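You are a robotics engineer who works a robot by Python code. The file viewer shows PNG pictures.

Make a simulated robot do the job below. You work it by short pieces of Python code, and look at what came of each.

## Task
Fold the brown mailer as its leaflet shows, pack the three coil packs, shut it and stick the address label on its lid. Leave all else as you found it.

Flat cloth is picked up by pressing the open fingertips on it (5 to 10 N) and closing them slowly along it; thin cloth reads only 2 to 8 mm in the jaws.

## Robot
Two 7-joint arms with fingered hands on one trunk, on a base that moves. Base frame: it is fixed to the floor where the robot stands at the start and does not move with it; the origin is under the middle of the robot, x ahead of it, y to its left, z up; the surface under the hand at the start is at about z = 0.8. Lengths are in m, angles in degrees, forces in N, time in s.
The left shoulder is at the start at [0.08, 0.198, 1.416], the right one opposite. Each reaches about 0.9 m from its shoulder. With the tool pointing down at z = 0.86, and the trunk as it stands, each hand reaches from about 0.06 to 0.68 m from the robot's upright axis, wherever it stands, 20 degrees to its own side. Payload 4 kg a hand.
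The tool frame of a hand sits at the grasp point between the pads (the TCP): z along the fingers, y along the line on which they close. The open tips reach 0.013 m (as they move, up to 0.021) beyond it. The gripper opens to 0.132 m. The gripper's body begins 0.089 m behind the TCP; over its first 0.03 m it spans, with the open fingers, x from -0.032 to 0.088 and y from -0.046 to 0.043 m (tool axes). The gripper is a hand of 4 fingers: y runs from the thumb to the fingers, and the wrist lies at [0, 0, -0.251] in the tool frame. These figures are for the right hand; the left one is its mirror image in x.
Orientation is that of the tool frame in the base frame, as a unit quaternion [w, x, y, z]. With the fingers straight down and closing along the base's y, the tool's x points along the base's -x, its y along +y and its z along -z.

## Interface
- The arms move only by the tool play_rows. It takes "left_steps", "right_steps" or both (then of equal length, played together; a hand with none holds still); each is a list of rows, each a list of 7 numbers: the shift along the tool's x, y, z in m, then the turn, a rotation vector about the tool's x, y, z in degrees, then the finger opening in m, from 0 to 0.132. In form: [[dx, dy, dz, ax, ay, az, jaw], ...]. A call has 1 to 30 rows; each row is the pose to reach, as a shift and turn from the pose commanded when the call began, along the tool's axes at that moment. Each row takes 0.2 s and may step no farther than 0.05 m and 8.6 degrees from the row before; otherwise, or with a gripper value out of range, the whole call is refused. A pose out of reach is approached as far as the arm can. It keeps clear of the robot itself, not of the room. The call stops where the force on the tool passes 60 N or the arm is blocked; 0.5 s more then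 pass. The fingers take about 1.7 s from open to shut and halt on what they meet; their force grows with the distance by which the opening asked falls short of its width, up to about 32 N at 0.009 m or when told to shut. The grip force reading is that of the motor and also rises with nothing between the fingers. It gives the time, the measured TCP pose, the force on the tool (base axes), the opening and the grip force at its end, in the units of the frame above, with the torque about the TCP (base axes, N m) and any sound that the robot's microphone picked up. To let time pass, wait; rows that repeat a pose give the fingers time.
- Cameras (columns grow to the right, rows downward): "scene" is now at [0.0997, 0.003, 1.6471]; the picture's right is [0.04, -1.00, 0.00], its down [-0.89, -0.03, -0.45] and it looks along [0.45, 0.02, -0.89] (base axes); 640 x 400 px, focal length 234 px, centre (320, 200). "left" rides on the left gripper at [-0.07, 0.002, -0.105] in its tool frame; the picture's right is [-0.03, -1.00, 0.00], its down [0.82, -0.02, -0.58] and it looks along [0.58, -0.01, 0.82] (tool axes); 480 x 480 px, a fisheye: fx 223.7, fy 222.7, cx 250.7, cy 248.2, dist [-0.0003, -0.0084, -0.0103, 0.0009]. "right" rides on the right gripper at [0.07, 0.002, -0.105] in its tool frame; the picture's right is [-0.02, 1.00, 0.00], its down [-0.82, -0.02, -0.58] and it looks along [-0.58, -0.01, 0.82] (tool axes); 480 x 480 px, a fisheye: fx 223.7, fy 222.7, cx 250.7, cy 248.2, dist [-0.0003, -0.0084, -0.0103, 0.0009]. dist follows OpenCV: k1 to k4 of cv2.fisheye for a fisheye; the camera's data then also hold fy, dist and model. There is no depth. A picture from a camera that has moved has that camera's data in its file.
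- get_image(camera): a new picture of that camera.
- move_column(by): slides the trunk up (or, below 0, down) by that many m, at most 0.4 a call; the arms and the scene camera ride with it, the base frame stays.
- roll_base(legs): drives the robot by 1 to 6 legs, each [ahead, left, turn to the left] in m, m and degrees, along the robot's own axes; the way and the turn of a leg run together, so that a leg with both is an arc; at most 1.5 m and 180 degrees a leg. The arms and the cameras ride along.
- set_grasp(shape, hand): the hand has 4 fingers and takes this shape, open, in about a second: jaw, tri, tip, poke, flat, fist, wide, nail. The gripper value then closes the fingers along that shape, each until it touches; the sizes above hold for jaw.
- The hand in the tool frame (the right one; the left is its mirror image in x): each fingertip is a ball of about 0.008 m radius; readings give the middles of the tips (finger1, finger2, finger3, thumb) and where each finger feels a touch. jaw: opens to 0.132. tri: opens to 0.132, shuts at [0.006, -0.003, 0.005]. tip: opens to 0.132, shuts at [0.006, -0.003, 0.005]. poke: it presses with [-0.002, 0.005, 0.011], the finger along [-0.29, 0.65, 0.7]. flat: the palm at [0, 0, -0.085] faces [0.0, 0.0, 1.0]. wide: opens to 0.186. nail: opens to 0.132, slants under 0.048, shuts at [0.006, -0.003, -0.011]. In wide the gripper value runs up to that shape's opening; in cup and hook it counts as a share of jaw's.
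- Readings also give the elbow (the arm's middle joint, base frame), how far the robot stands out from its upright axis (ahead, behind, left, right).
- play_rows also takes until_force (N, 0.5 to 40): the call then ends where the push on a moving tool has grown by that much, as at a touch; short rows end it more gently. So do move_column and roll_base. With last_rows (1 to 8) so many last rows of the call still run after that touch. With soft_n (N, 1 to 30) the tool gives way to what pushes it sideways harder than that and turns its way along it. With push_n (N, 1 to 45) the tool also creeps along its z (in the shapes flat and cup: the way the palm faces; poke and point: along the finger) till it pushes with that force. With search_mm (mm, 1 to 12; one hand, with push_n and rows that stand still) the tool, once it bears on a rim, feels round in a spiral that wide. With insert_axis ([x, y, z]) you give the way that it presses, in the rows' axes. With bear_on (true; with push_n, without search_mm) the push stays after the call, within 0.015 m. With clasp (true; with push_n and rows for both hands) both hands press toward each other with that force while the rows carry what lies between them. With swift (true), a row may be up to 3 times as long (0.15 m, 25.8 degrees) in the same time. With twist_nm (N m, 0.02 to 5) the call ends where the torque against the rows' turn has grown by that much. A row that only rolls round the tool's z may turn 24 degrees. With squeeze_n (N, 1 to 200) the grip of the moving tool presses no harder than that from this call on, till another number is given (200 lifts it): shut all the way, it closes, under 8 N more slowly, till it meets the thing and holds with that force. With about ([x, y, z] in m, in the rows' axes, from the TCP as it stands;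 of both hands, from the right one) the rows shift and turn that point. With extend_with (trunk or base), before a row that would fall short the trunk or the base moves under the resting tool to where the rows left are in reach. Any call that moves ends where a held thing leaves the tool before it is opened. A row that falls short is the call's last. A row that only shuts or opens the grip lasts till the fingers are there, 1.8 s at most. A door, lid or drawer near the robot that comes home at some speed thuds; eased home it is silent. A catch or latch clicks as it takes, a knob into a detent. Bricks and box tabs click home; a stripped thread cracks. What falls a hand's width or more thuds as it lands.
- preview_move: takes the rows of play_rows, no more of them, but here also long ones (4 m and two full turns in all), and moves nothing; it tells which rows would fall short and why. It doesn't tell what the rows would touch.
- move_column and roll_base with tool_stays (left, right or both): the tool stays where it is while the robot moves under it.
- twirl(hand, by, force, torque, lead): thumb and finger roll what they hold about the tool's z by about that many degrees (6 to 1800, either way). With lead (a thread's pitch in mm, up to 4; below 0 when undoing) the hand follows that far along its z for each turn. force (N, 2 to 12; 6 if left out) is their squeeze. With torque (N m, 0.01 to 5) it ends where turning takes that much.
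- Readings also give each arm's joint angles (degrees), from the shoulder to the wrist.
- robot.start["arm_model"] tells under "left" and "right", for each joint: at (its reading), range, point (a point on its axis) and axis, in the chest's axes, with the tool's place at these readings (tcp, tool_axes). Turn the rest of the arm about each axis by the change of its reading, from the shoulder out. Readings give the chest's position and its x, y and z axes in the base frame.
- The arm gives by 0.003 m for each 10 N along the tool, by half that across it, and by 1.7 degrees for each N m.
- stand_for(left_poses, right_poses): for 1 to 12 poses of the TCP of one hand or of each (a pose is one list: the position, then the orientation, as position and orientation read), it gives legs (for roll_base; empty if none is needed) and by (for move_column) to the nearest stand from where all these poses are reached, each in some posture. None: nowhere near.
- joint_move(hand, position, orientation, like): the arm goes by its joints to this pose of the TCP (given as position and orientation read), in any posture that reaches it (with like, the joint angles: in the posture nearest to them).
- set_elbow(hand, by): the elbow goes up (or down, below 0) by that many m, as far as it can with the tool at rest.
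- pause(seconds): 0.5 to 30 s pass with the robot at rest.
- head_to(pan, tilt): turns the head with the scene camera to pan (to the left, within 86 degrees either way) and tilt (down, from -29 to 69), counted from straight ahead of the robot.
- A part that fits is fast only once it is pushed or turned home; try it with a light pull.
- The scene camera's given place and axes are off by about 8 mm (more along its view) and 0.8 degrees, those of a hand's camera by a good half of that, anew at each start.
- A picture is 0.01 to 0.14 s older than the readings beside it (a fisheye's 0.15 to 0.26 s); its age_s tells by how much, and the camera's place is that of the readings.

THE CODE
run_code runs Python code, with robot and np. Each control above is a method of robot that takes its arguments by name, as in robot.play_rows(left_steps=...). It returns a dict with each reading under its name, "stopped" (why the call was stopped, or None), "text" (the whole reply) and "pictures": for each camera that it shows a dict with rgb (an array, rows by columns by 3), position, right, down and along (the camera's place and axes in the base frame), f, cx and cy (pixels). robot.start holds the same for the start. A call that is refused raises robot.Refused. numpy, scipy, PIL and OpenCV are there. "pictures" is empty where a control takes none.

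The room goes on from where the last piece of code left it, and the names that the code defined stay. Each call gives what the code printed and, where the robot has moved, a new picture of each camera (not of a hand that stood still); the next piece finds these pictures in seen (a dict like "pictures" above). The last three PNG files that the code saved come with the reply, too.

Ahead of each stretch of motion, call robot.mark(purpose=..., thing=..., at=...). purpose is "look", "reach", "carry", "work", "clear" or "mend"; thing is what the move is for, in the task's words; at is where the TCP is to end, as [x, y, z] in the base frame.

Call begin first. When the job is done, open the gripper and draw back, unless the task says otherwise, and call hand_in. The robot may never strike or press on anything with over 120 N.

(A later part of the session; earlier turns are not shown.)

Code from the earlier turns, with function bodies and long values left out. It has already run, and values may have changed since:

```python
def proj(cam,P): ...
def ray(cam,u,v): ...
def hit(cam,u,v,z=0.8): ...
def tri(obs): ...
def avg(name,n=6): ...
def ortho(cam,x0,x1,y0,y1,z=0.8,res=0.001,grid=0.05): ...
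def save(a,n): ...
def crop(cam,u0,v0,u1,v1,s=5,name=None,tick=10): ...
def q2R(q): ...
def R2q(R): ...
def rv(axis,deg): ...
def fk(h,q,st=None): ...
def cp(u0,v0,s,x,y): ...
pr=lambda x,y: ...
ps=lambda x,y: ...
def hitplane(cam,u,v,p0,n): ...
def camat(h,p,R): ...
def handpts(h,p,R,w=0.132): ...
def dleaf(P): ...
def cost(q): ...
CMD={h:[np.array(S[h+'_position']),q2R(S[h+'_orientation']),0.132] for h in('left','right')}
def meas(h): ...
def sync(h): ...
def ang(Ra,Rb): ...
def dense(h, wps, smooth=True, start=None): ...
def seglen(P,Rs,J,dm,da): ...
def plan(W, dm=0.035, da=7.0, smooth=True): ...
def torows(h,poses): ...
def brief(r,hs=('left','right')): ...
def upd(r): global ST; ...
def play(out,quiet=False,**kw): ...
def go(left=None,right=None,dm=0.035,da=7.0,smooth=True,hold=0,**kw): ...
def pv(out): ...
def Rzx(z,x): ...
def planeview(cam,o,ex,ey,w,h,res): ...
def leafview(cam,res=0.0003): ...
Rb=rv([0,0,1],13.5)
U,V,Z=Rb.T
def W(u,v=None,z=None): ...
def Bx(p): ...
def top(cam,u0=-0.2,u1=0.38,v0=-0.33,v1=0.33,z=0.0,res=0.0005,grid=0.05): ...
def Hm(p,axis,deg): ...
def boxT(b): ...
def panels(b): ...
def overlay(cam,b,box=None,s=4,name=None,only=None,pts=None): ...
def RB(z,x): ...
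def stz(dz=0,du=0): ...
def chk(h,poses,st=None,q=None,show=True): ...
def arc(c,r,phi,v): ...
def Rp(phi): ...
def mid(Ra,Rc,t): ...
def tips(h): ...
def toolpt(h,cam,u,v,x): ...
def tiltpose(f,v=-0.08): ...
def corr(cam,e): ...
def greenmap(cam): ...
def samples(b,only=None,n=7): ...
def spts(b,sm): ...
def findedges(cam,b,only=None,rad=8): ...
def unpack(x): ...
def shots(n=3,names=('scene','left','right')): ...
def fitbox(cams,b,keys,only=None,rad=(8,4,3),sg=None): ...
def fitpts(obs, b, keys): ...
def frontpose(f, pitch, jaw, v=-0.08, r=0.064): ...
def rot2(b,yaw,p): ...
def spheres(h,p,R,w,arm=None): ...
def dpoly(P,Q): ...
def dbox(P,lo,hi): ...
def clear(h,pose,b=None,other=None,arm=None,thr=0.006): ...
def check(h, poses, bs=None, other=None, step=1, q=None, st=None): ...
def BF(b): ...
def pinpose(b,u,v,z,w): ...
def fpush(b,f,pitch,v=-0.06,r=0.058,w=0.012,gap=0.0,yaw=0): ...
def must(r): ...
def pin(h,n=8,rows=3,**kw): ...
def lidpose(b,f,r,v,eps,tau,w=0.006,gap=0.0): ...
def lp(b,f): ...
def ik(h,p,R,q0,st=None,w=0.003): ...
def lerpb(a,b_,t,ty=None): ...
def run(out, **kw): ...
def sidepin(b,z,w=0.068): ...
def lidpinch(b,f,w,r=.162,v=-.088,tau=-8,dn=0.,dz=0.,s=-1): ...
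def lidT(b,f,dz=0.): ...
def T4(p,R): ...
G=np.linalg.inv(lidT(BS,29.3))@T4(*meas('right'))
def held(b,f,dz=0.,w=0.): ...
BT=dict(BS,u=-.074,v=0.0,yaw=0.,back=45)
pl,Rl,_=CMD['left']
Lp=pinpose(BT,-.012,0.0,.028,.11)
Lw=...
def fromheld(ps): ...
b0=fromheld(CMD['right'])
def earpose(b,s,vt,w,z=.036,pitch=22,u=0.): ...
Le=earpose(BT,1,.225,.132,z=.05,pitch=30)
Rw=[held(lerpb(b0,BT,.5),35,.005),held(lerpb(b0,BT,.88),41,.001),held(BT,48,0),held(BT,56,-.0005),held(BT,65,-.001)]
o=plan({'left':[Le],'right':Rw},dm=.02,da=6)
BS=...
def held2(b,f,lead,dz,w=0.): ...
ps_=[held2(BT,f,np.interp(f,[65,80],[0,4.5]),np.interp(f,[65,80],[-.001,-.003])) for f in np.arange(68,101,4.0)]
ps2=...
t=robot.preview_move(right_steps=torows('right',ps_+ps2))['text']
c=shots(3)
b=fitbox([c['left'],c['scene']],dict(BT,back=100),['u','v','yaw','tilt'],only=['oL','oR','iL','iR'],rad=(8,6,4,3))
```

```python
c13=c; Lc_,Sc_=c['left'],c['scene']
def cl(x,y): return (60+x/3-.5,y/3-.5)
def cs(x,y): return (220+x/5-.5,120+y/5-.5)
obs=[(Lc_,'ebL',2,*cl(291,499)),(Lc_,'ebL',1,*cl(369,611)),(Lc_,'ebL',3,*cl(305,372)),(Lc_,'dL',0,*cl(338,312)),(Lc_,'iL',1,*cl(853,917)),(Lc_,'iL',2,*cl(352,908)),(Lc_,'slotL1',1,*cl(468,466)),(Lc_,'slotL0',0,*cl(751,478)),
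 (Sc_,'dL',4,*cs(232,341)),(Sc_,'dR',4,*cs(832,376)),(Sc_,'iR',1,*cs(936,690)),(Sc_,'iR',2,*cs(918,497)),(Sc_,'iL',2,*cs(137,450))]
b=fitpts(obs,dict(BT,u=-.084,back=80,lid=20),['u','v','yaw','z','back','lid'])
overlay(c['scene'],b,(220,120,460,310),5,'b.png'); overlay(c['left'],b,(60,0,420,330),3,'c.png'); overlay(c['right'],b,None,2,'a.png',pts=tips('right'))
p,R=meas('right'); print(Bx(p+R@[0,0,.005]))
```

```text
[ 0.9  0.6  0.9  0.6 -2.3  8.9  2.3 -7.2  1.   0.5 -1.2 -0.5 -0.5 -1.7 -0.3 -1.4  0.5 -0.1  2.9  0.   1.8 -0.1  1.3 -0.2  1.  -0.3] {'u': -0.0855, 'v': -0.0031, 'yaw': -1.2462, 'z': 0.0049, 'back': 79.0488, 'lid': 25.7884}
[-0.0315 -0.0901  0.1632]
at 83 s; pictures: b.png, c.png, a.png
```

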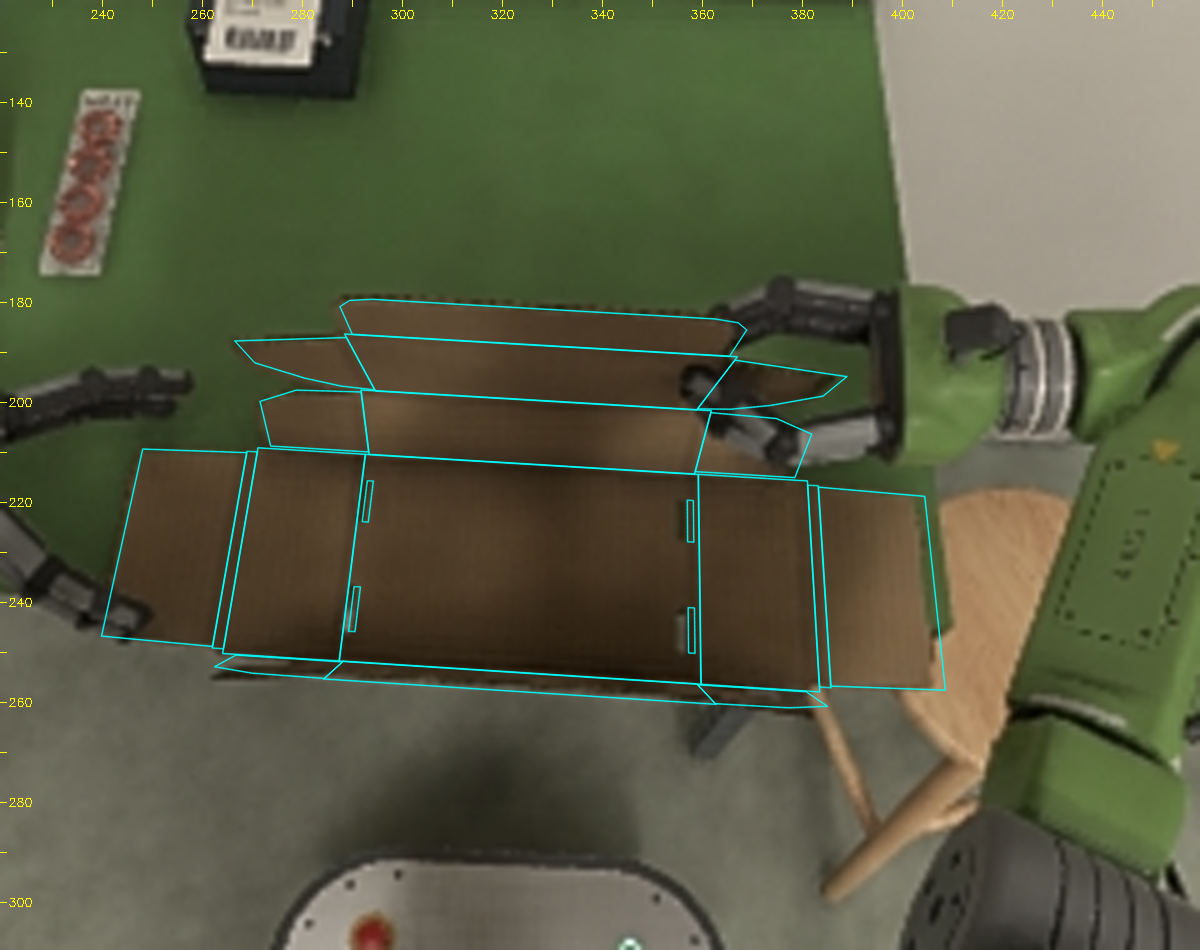

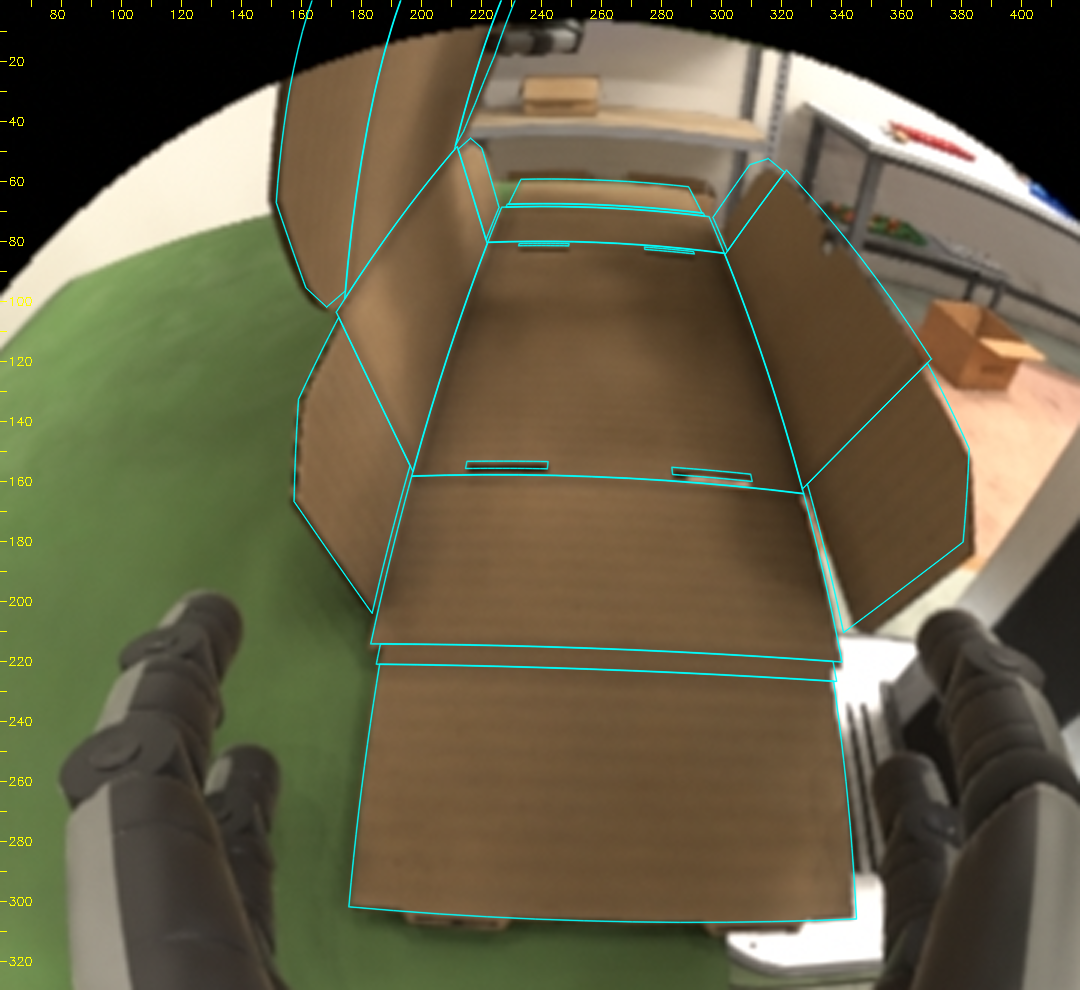

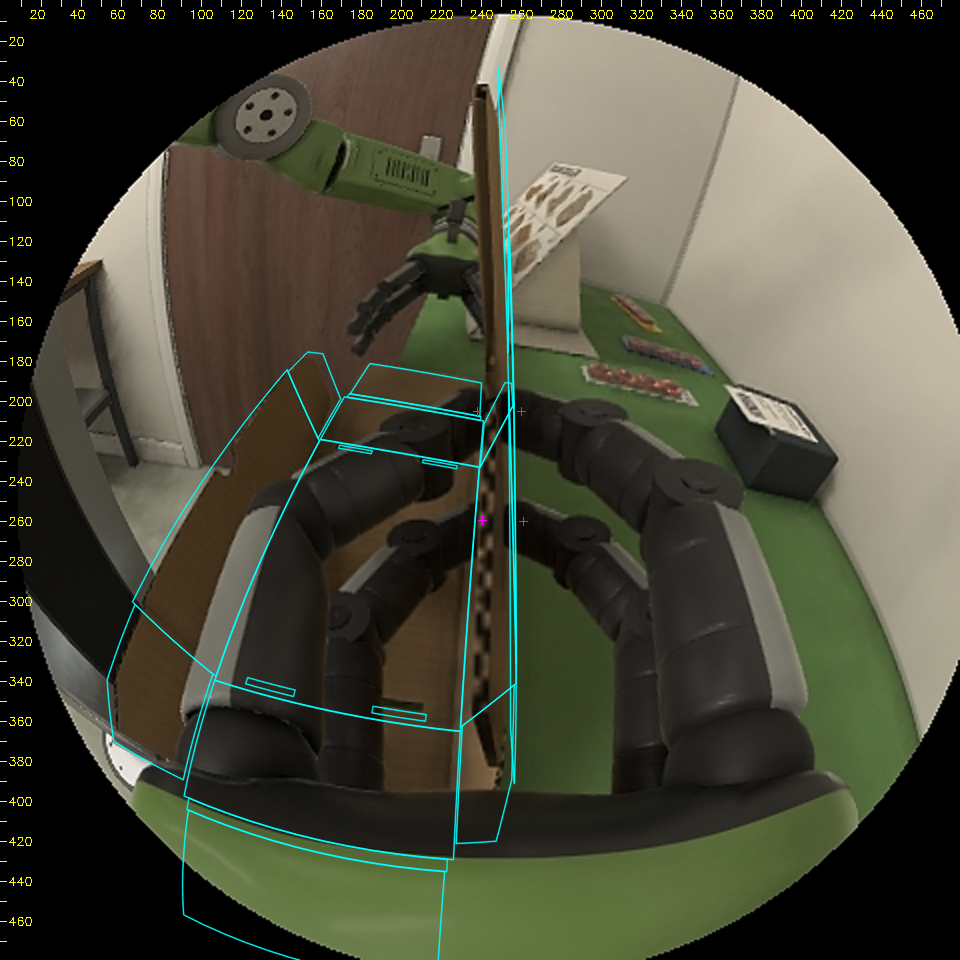

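```python
BS=dict(b,z=.002,v=-.001)
robot.mark(purpose="work",thing="brown mailer",at=W(-.125,-.095,.12).tolist())
cm=[x for x in CMD['right']]
r=must(upd(robot.move_column(by=0.075,tool_stays='both'))); brief(r); print(r['chest position'])
c=shots(2); overlay(c['left'],b,(60,0,420,330),3,'c.png')
```

```text
t 84.8 stopped: None
  left p [0.2809 0.1774 0.8505] err [ 0.8  1.7 -2. ] 0.4 F [0.6, 0.2, -0.8] T [0.03, -0.02, -0.01] w 0.1318 g 0.0 q [  42.  -27.   84.   19.  112. -155.   30.]
  right p [ 0.3972 -0.1302  0.9633] err [ 1.8 -0.5  5.9] 1.1 F [0.8, 2.6, 13.6] T [0.05, -0.26, -0.07] w 0.0 g 28.2 q [  26.  -28.   59.   60.  145. -150.   46.]
  * right_touch [[0.0182, 0.0014, 0.0051], [-0.019, 0.0023, 0.004], [-0.0174, -0.0002, 0.0037], [0.0191, -0.0014, 0.0036]]
  * right hand out of reach, approached as far as the arm can row 1
  * stops so far 1
[-0.0147, -0.1272, 1.3002]
at 85 s; pictures: scene, c.png
```

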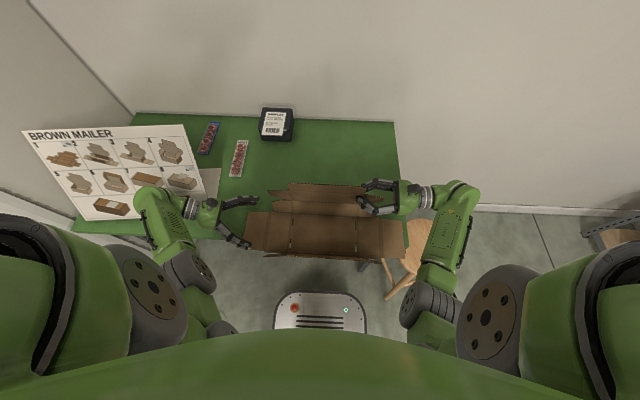

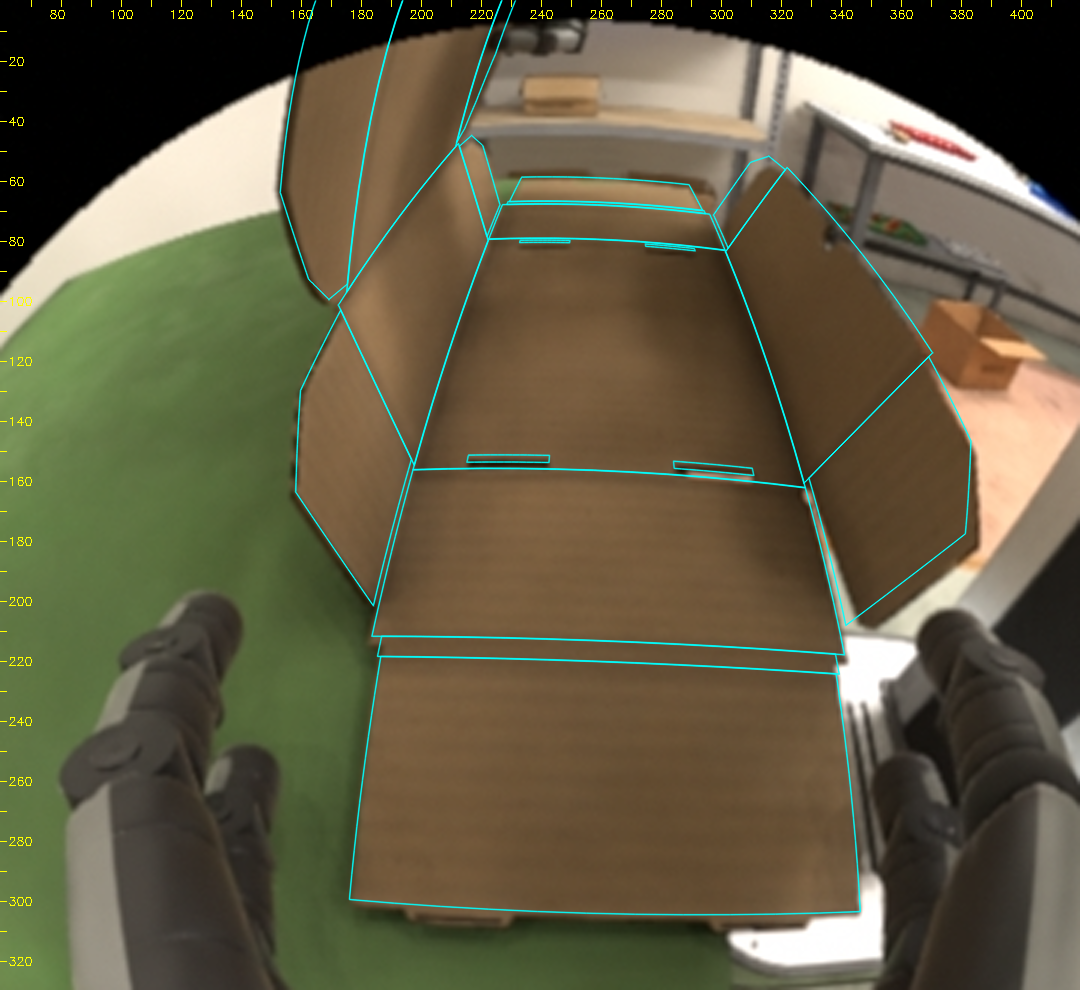

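```python
Tl0=T4(CMD['right'][0],CMD['right'][1])@np.linalg.inv(G); C0=Tl0[:3,:3]@[.14,-.09,0]+Tl0[:3,3]
er_=lambda f:U*np.cos(np.radians(f))+Z*np.sin(np.radians(f))
H0=C0-.07*er_(79); print(Bx(C0),Bx(H0)); pR0,RR0=CMD['right'][0].copy(),CMD['right'][1].copy()
def link(f,psi,dz,w=0.):
    Q=rv(-V,psi-104.5); return (H0+.07*er_(f)+Z*dz+Q@(pR0-C0),Q@RR0,w)
fs=np.linspace(79,136,12)[1:]
ps_=[link(f,np.interp(f,[79,95,110,136],[104.5,117,122,124]),np.interp(f,[100,136],[0,.004])) for f in fs]
check('right',ps_,[dict(BS,back=f,lid=np.interp(f,[79,95,110,136],[104.5,117,122,124])-f) for f in fs],CMD['left'],2)
print(robot.preview_move(right_steps=torows('right',ps_))['text'])
```

```text
[-0.0092 -0.09    0.0685] [-0.0225 -0.09   -0.0002]
0 r [-0.046 -0.095  0.156]  [  27  -26   50   69  147 -153   47] ['lid/tip -9', 'dR/dist -3']
2 r [-0.07  -0.095  0.151]  [  29  -26   39   81  152 -157   44] ['lid/tip -9', 'dR/dist -3']
4 r [-0.088 -0.095  0.147]  [  31  -28   36   86  156 -162   44] ['lid/tip -9', 'dR/dist -3']
6 r [-0.103 -0.095  0.142]  [  33  -39   55   73  156 -164   37] ['lid/tip -8', 'dR/dist -2']
8 r [-0.115 -0.095  0.136]  [  34  -49   72   58  152 -164   28] ['lid/tip -7', 'dR/dist -1']
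10 r [-0.125 -0.095  0.128]  [  35  -54   80   50  149 -164   22] ['lid/tip -7', 'dR/tip -1']
right hand would fall short: row 8, 9, 10, 11 (row 8: the arm would meet the robot's body; short by 0.006 m and 0.0 degrees; the last pose is in reach with the trunk moved by 0.05 m; with extend_with the robot looks for a place from which the rows are in reach)
right fingertips at the last pose, as now bent (base frame): [[0.303, -0.147, 0.95], [0.324, -0.146, 0.921], [0.314, -0.149, 0.914], [0.292, -0.149, 0.944]]
at 85 s; pictures: scene
```

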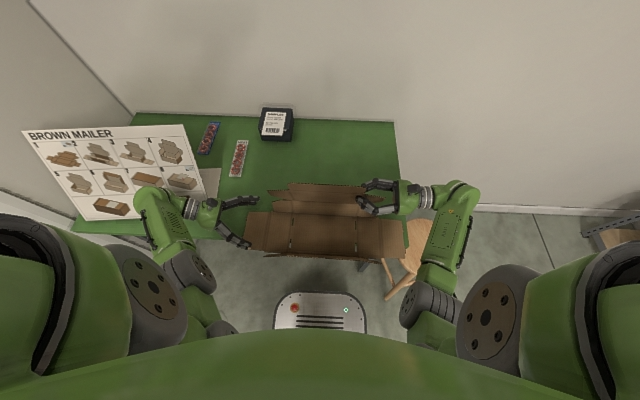

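```python
r=run({'right':ps_+[ps_[-1]]},extend_with='trunk'); print(r['chest position'])
sync('left')
c=shots(2); b=dict(BS,back=136,lid=-12)
overlay(c['left'],b,(60,0,420,330),3,'c.png'); overlay(c['scene'],b,(220,120,460,310),5,'b.png')
```

```text
t 89.8 stopped: None
  right p [ 0.3091 -0.1507  0.9353] err [3.2 0.5 7.1] 1.7 F [-1.4, 0.5, 7.1] T [0.08, -0.42, -0.01] w 0.0004 g 27.9 q [  36.  -42.   59.   59.  150. -164.   21.]
  * right_touch [[0.0178, 0.0015, 0.0036], [-0.0183, 0.0045, 0.0054], [-0.0182, 0.0007, 0.0024], [0.019, -0.0031, 0.0052]]
  * right joints allow a turn about the tool's z of [0.0, -190.0]
  * moved under the tool (ahead, left, up) [0.0, 0.0, 0.05]
  * stops so far 1
[-0.0151, -0.1272, 1.347]
at 90 s; pictures: scene, right, left, c.png, b.png
```

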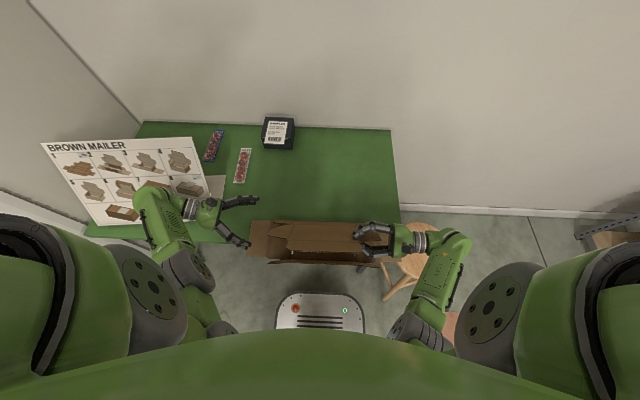

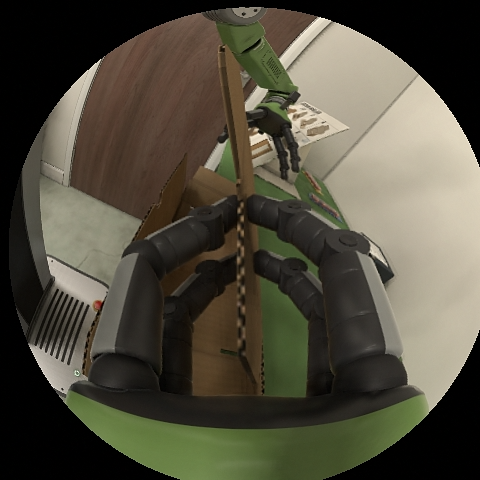

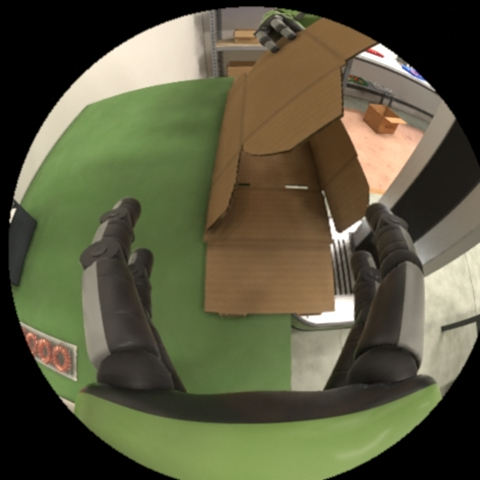

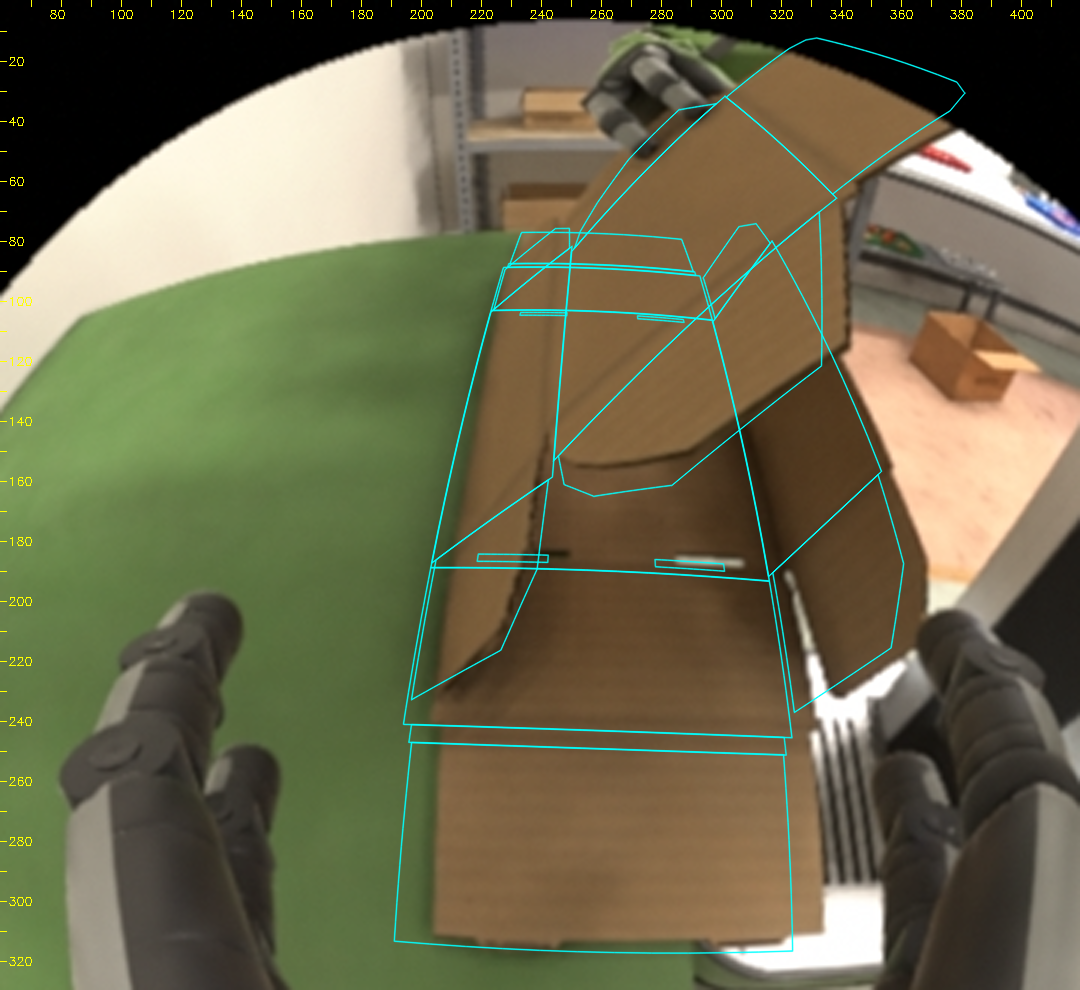

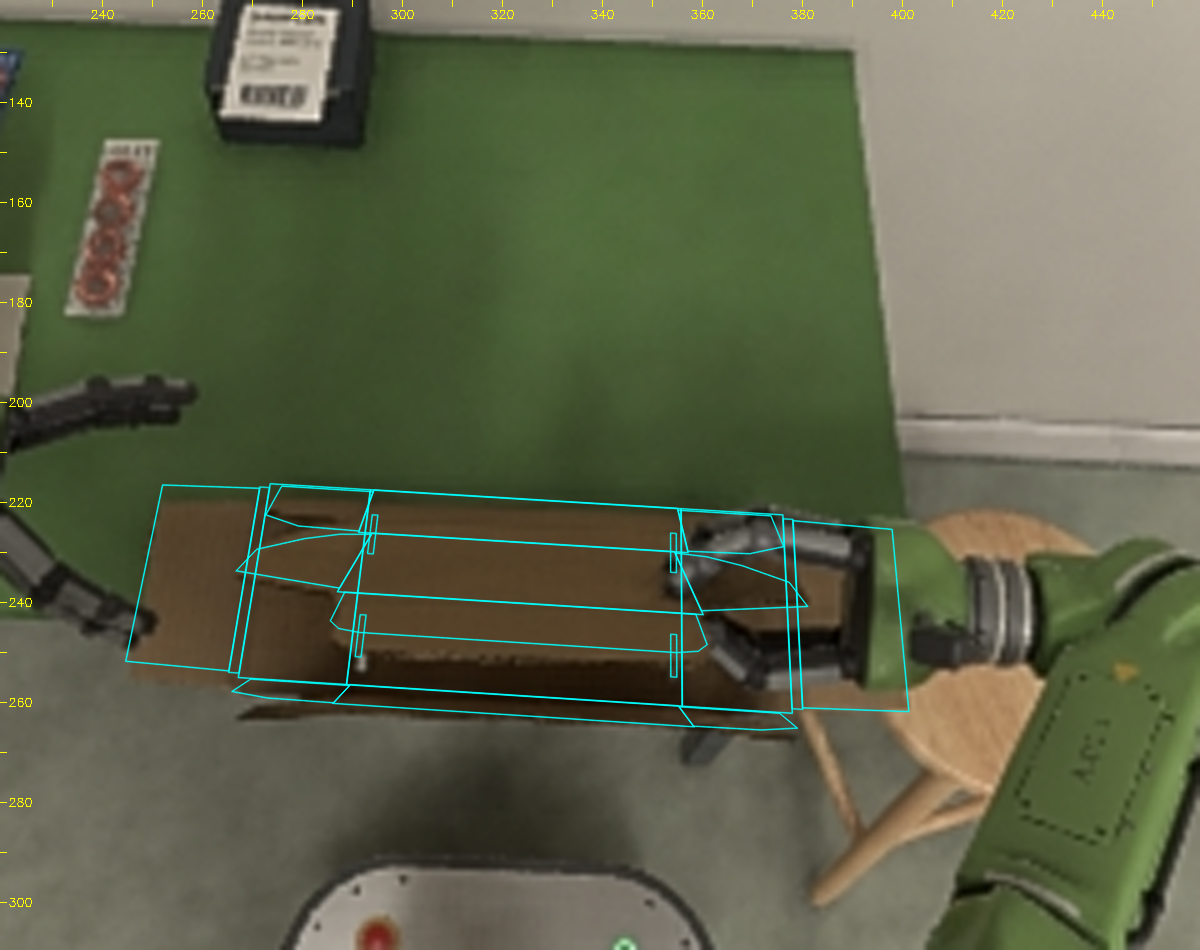

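```python
Lc_=c['left']
obs=[(Lc_,'ebL',2,*cl(497,640)),(Lc_,'ebL',1,*cl(444,692)),(Lc_,'back',2,*cl(549,440)),(Lc_,'dL',3,*cl(848,346)),(Lc_,'dL',4,*cl(843,203)),(Lc_,'iL',1,*cl(824,931)),(Lc_,'iL',2,*cl(433,934)),(Lc_,'slotL0',0,*cl(743,565))]
b=fitpts(obs,dict(BS,back=127,lid=0),['u','v','yaw','z','back','lid'])
overlay(c['left'],b,(60,0,420,330),3,'c.png')
```

```text
[ 12.1 -11.2  -3.9  -5.4   9.6  -7.8 -42.7  13.2  12.    8.5  17.4   3.6  -2.2   6.8   7.8 -13.5] {'u': -0.0931, 'v': 0.0038, 'yaw': 0.752, 'z': 0.0305, 'back': 132.5268, 'lid': -13.9225}
at 90 s; pictures: c.png
```

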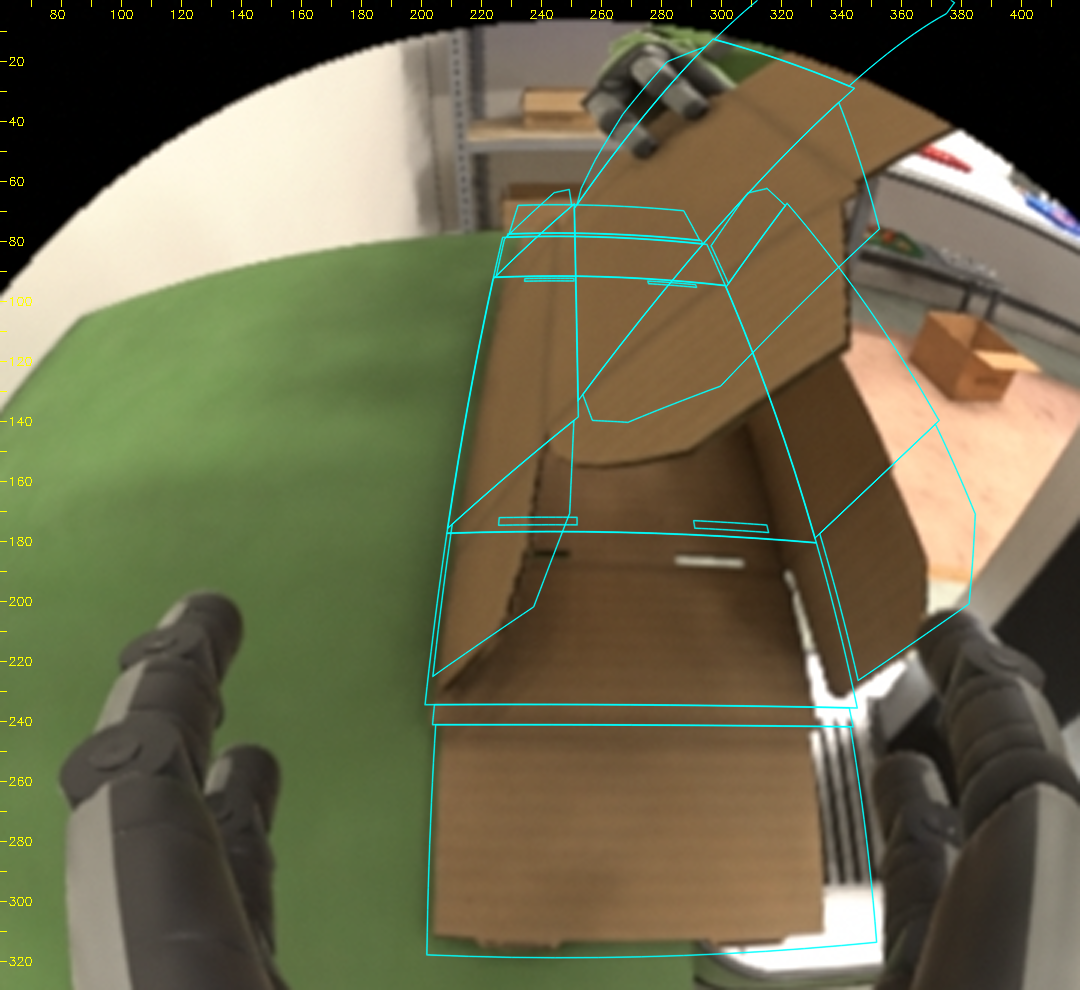

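```python
obs=[(Lc_,'ebL',2,*cl(497,640)),(Lc_,'ebL',1,*cl(444,692)),(Lc_,'back',2,*cl(549,440)),(Lc_,'dL',4,*cl(848,346)),(Lc_,'dL',3,*cl(690,453)),(Lc_,'dL',5,*cl(843,203)),(Lc_,'iL',1,*cl(824,931)),(Lc_,'iL',2,*cl(433,934)),(Lc_,'slotL0',0,*cl(743,565))]
b=fitpts(obs,dict(BS,back=127,lid=0),['u','v','yaw','z','back','lid'])
overlay(c['left'],b,(60,0,420,330),3,'c.png')
```

```text
[ 2.6 -4.1 -0.9  0.3 -1.4  2.9  0.4  0.1 -1.7  0.8 -0.4  0.5  0.7  1.8 -0.1  0.4  1.1 -2.2] {'u': -0.095, 'v': -0.0044, 'yaw': -0.5696, 'z': 0.0017, 'back': 122.0503, 'lid': 7.5697}
at 90 s; pictures: c.png
```

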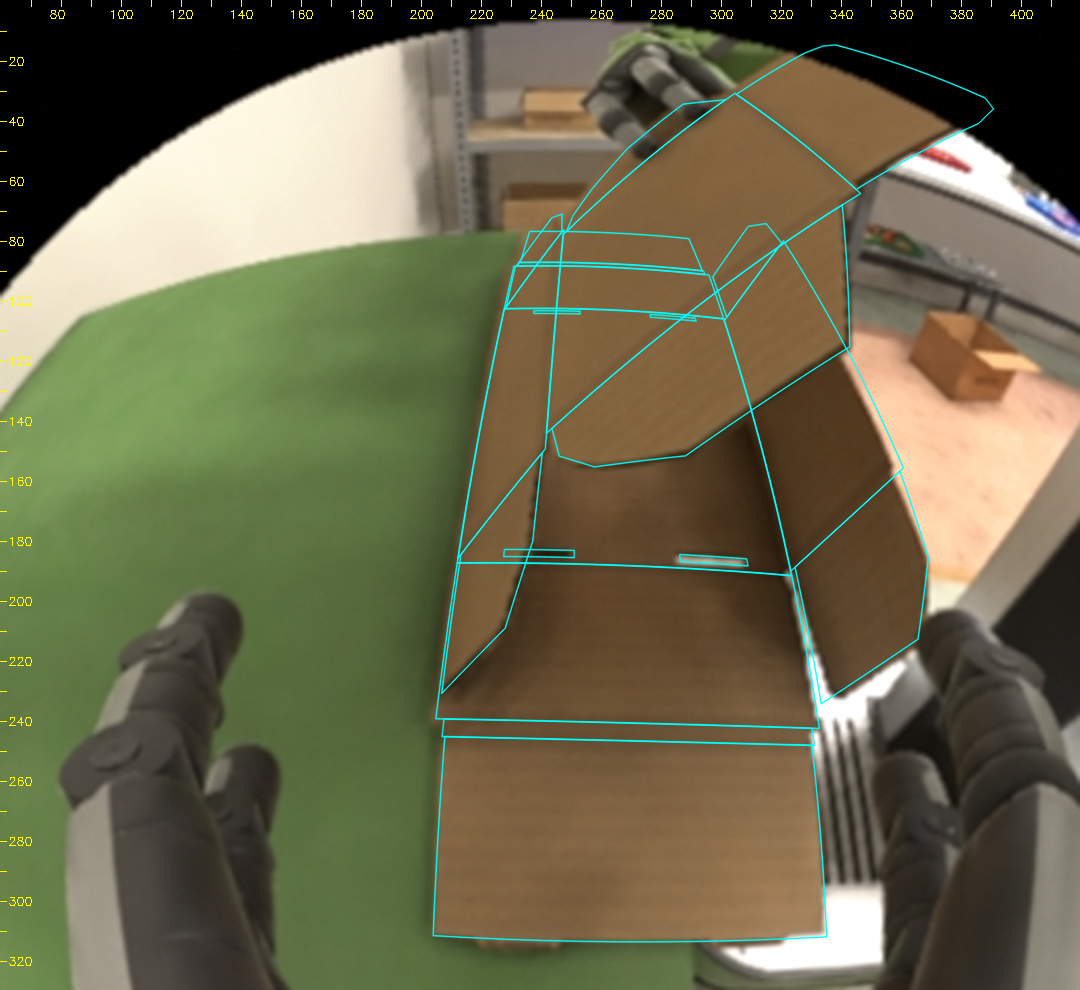

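```python
BS.update(u=b['u'],v=b['v'],yaw=b['yaw'])
pR0,RR0=CMD['right'][0].copy(),CMD['right'][1].copy()
Cc=pR0+RR0@[0,0,.005]-.092*er_(130)
def link2(f,dpsi,dz=0.,du=0.,w=0.):
    Q=rv(-V,dpsi); return (Cc+.07*(er_(f)-er_(122))+Z*dz+U*du+Q@(pR0-Cc),Q@RR0,w)
ps_=[link2(127,1.5,du=.001),link2(132,3,du=.002),link2(136,4,du=.003)]
print(robot.preview_move(right_steps=torows('right',ps_))['text'])
r=run({'right':ps_+[ps_[-1]]},extend_with='trunk'); print(r['chest position']); sync('left')
c=shots(2); b=dict(BS,back=135,lid=-1)
overlay(c['left'],b,(60,0,420,330),3,'c.png')
```

```text
right hand would fall short: row 1, 2, 3 (row 1: the arm would meet the robot's body; short by 0.007 m and 2.0 degrees; the last pose is in reach with the trunk moved by 0.05 m; with extend_with the robot looks for a place from which the rows are in reach)
right fingertips at the last pose, as now bent (base frame): [[0.287, -0.15, 0.935], [0.311, -0.148, 0.909], [0.302, -0.151, 0.902], [0.278, -0.151, 0.928]]
t 93.6 stopped: None
  right p [ 0.2937 -0.1537  0.9215] err [2.4 1.  8.3] 2.4 F [-5.4, -0.9, 10.6] T [0.08, -0.55, 0.02] w 0.0004 g 27.9 q [  38.  -39.   54.   53.  143. -162.    5.]
  * right_touch [[0.0179, 0.0001, 0.0043], [-0.0188, 0.0041, 0.0045], [-0.0189, 0.0007, 0.0042], [0.0188, -0.0031, 0.0049]]
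  * right joints allow a turn about the tool's z of [0.0, -180.0]
  * moved under the tool (ahead, left, up) [0.0, 0.0, 0.024]
  * stops so far 1
[-0.0164, -0.1266, 1.3757]
at 94 s; pictures: scene, right, left, c.png
```

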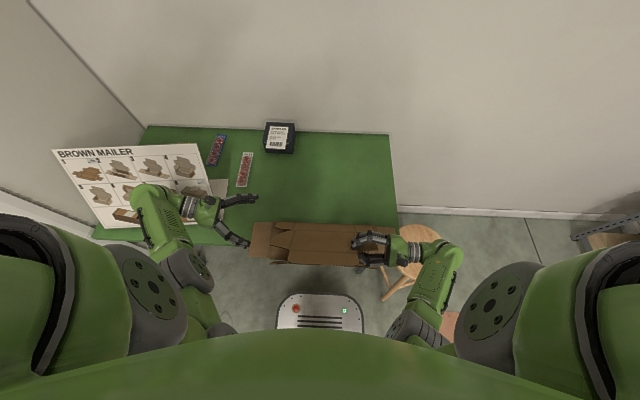

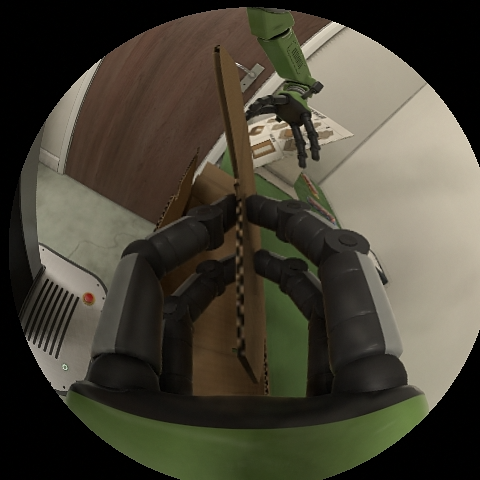

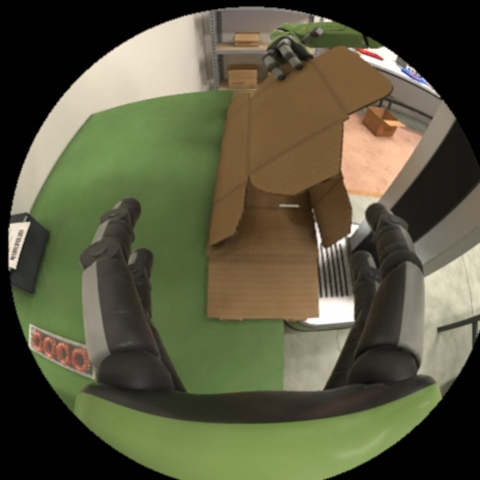

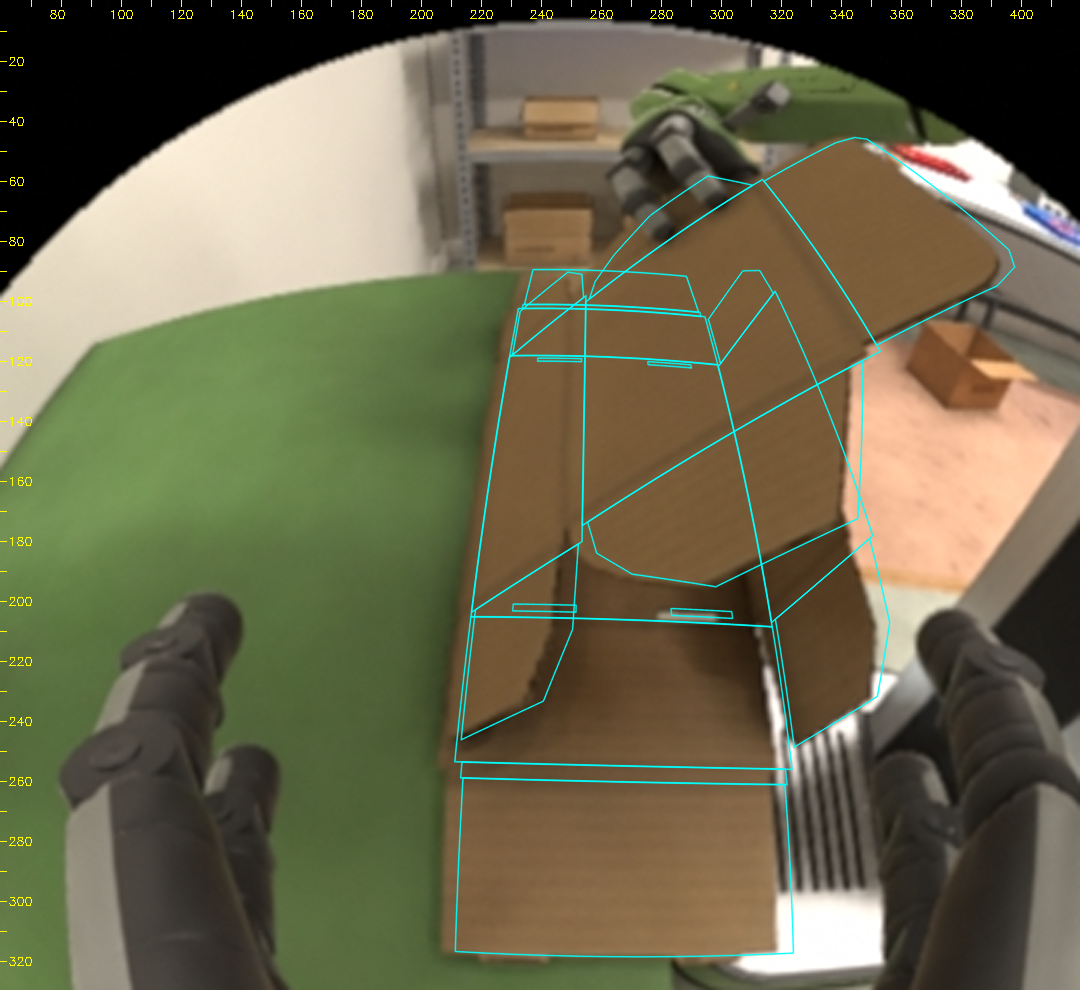

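```python
B1=dict(BS,u=-.090); BT=dict(BS,u=-.077,v=-.001,yaw=0.)
fs=np.linspace(132,67,11)[1:]
ps_=[held2(lerpb(B1,BT,(132-f)/65),f,0,np.interp(f,[67,95,132],[.003,.005,.002])) for f in fs]
print(np.linalg.norm(ps_[0][0]-CMD['right'][0]),ang(ps_[0][1],CMD['right'][1]))
t=robot.preview_move(right_steps=torows('right',ps_))['text']; print(t)
robot.mark(purpose="work",thing="brown mailer",at=ps_[-1][0].tolist())
r=run({'right':ps_})
robot.mark(purpose="clear",thing="brown mailer",at=ps_[-1][0].tolist())
r=go(right=[(None,None,.05)])
c=shots(3)
BS=fitbox(list(c.values()),dict(BT,back=67,lid=3),['u','v','yaw','back','lid'],only=['oL','oR','iL','iR','ebL','ebR','dL','lid','tuck'],rad=(10,6,4,3))
overlay(c['right'],BS,None,2,'a.png'); overlay(c['scene'],BS,(220,120,460,310),5,'b.png'); overlay(c['left'],BS,(60,0,420,330),3,'c.png')
```

```text
0.033930298610771986 2.5520120644046873
every row is in reach
right fingertips at the last pose, as now bent (base frame): [[0.495, -0.102, 0.976], [0.484, -0.108, 0.942], [0.474, -0.112, 0.947], [0.484, -0.103, 0.981]]
t 96.1 stopped: None
  right p [ 0.4852 -0.1081  0.9622] err [3.4 1.9 8.6] 1.3 F [-0.1, 0.0, -0.9] T [-0.05, -0.07, 0.0] w 0.0 g 28.0 q [  19.    7.   45.   16.  128. -138.   51.]
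  * right_touch [[0.0178, 0.0012, 0.0044], [-0.0185, 0.0024, 0.004], [-0.0178, -0.001, 0.0037], [0.0189, -0.0022, 0.0037]]
  * right joints allow a turn about the tool's z of [120.0, -240.0]
  * stops so far 1
t 98.5 stopped: None
  right p [ 0.4854 -0.1082  0.9622] err [3.6 1.8 8.6] 1.2 F [-1.0, 0.3, -0.2] T [0.0, 0.0, 0.01] w 0.0491 g 0.1 q [  19.    7.   45.   16.  128. -138.   51.]
  * left_mean force [-0.16, 0.02, 0.07]
  * right_mean force [0.05, 0.06, -0.22]
  * right joints allow a turn about the tool's z of [120.0, -240.0]
  * stops so far 1
[71, 40, 23] 0.44 {'u': -0.0741, 'v': 0.0011, 'yaw': -1.8301, 'back': 63.7529, 'lid': 5.0542}
at 99 s; pictures: scene, right, a.png, b.png, c.png
```

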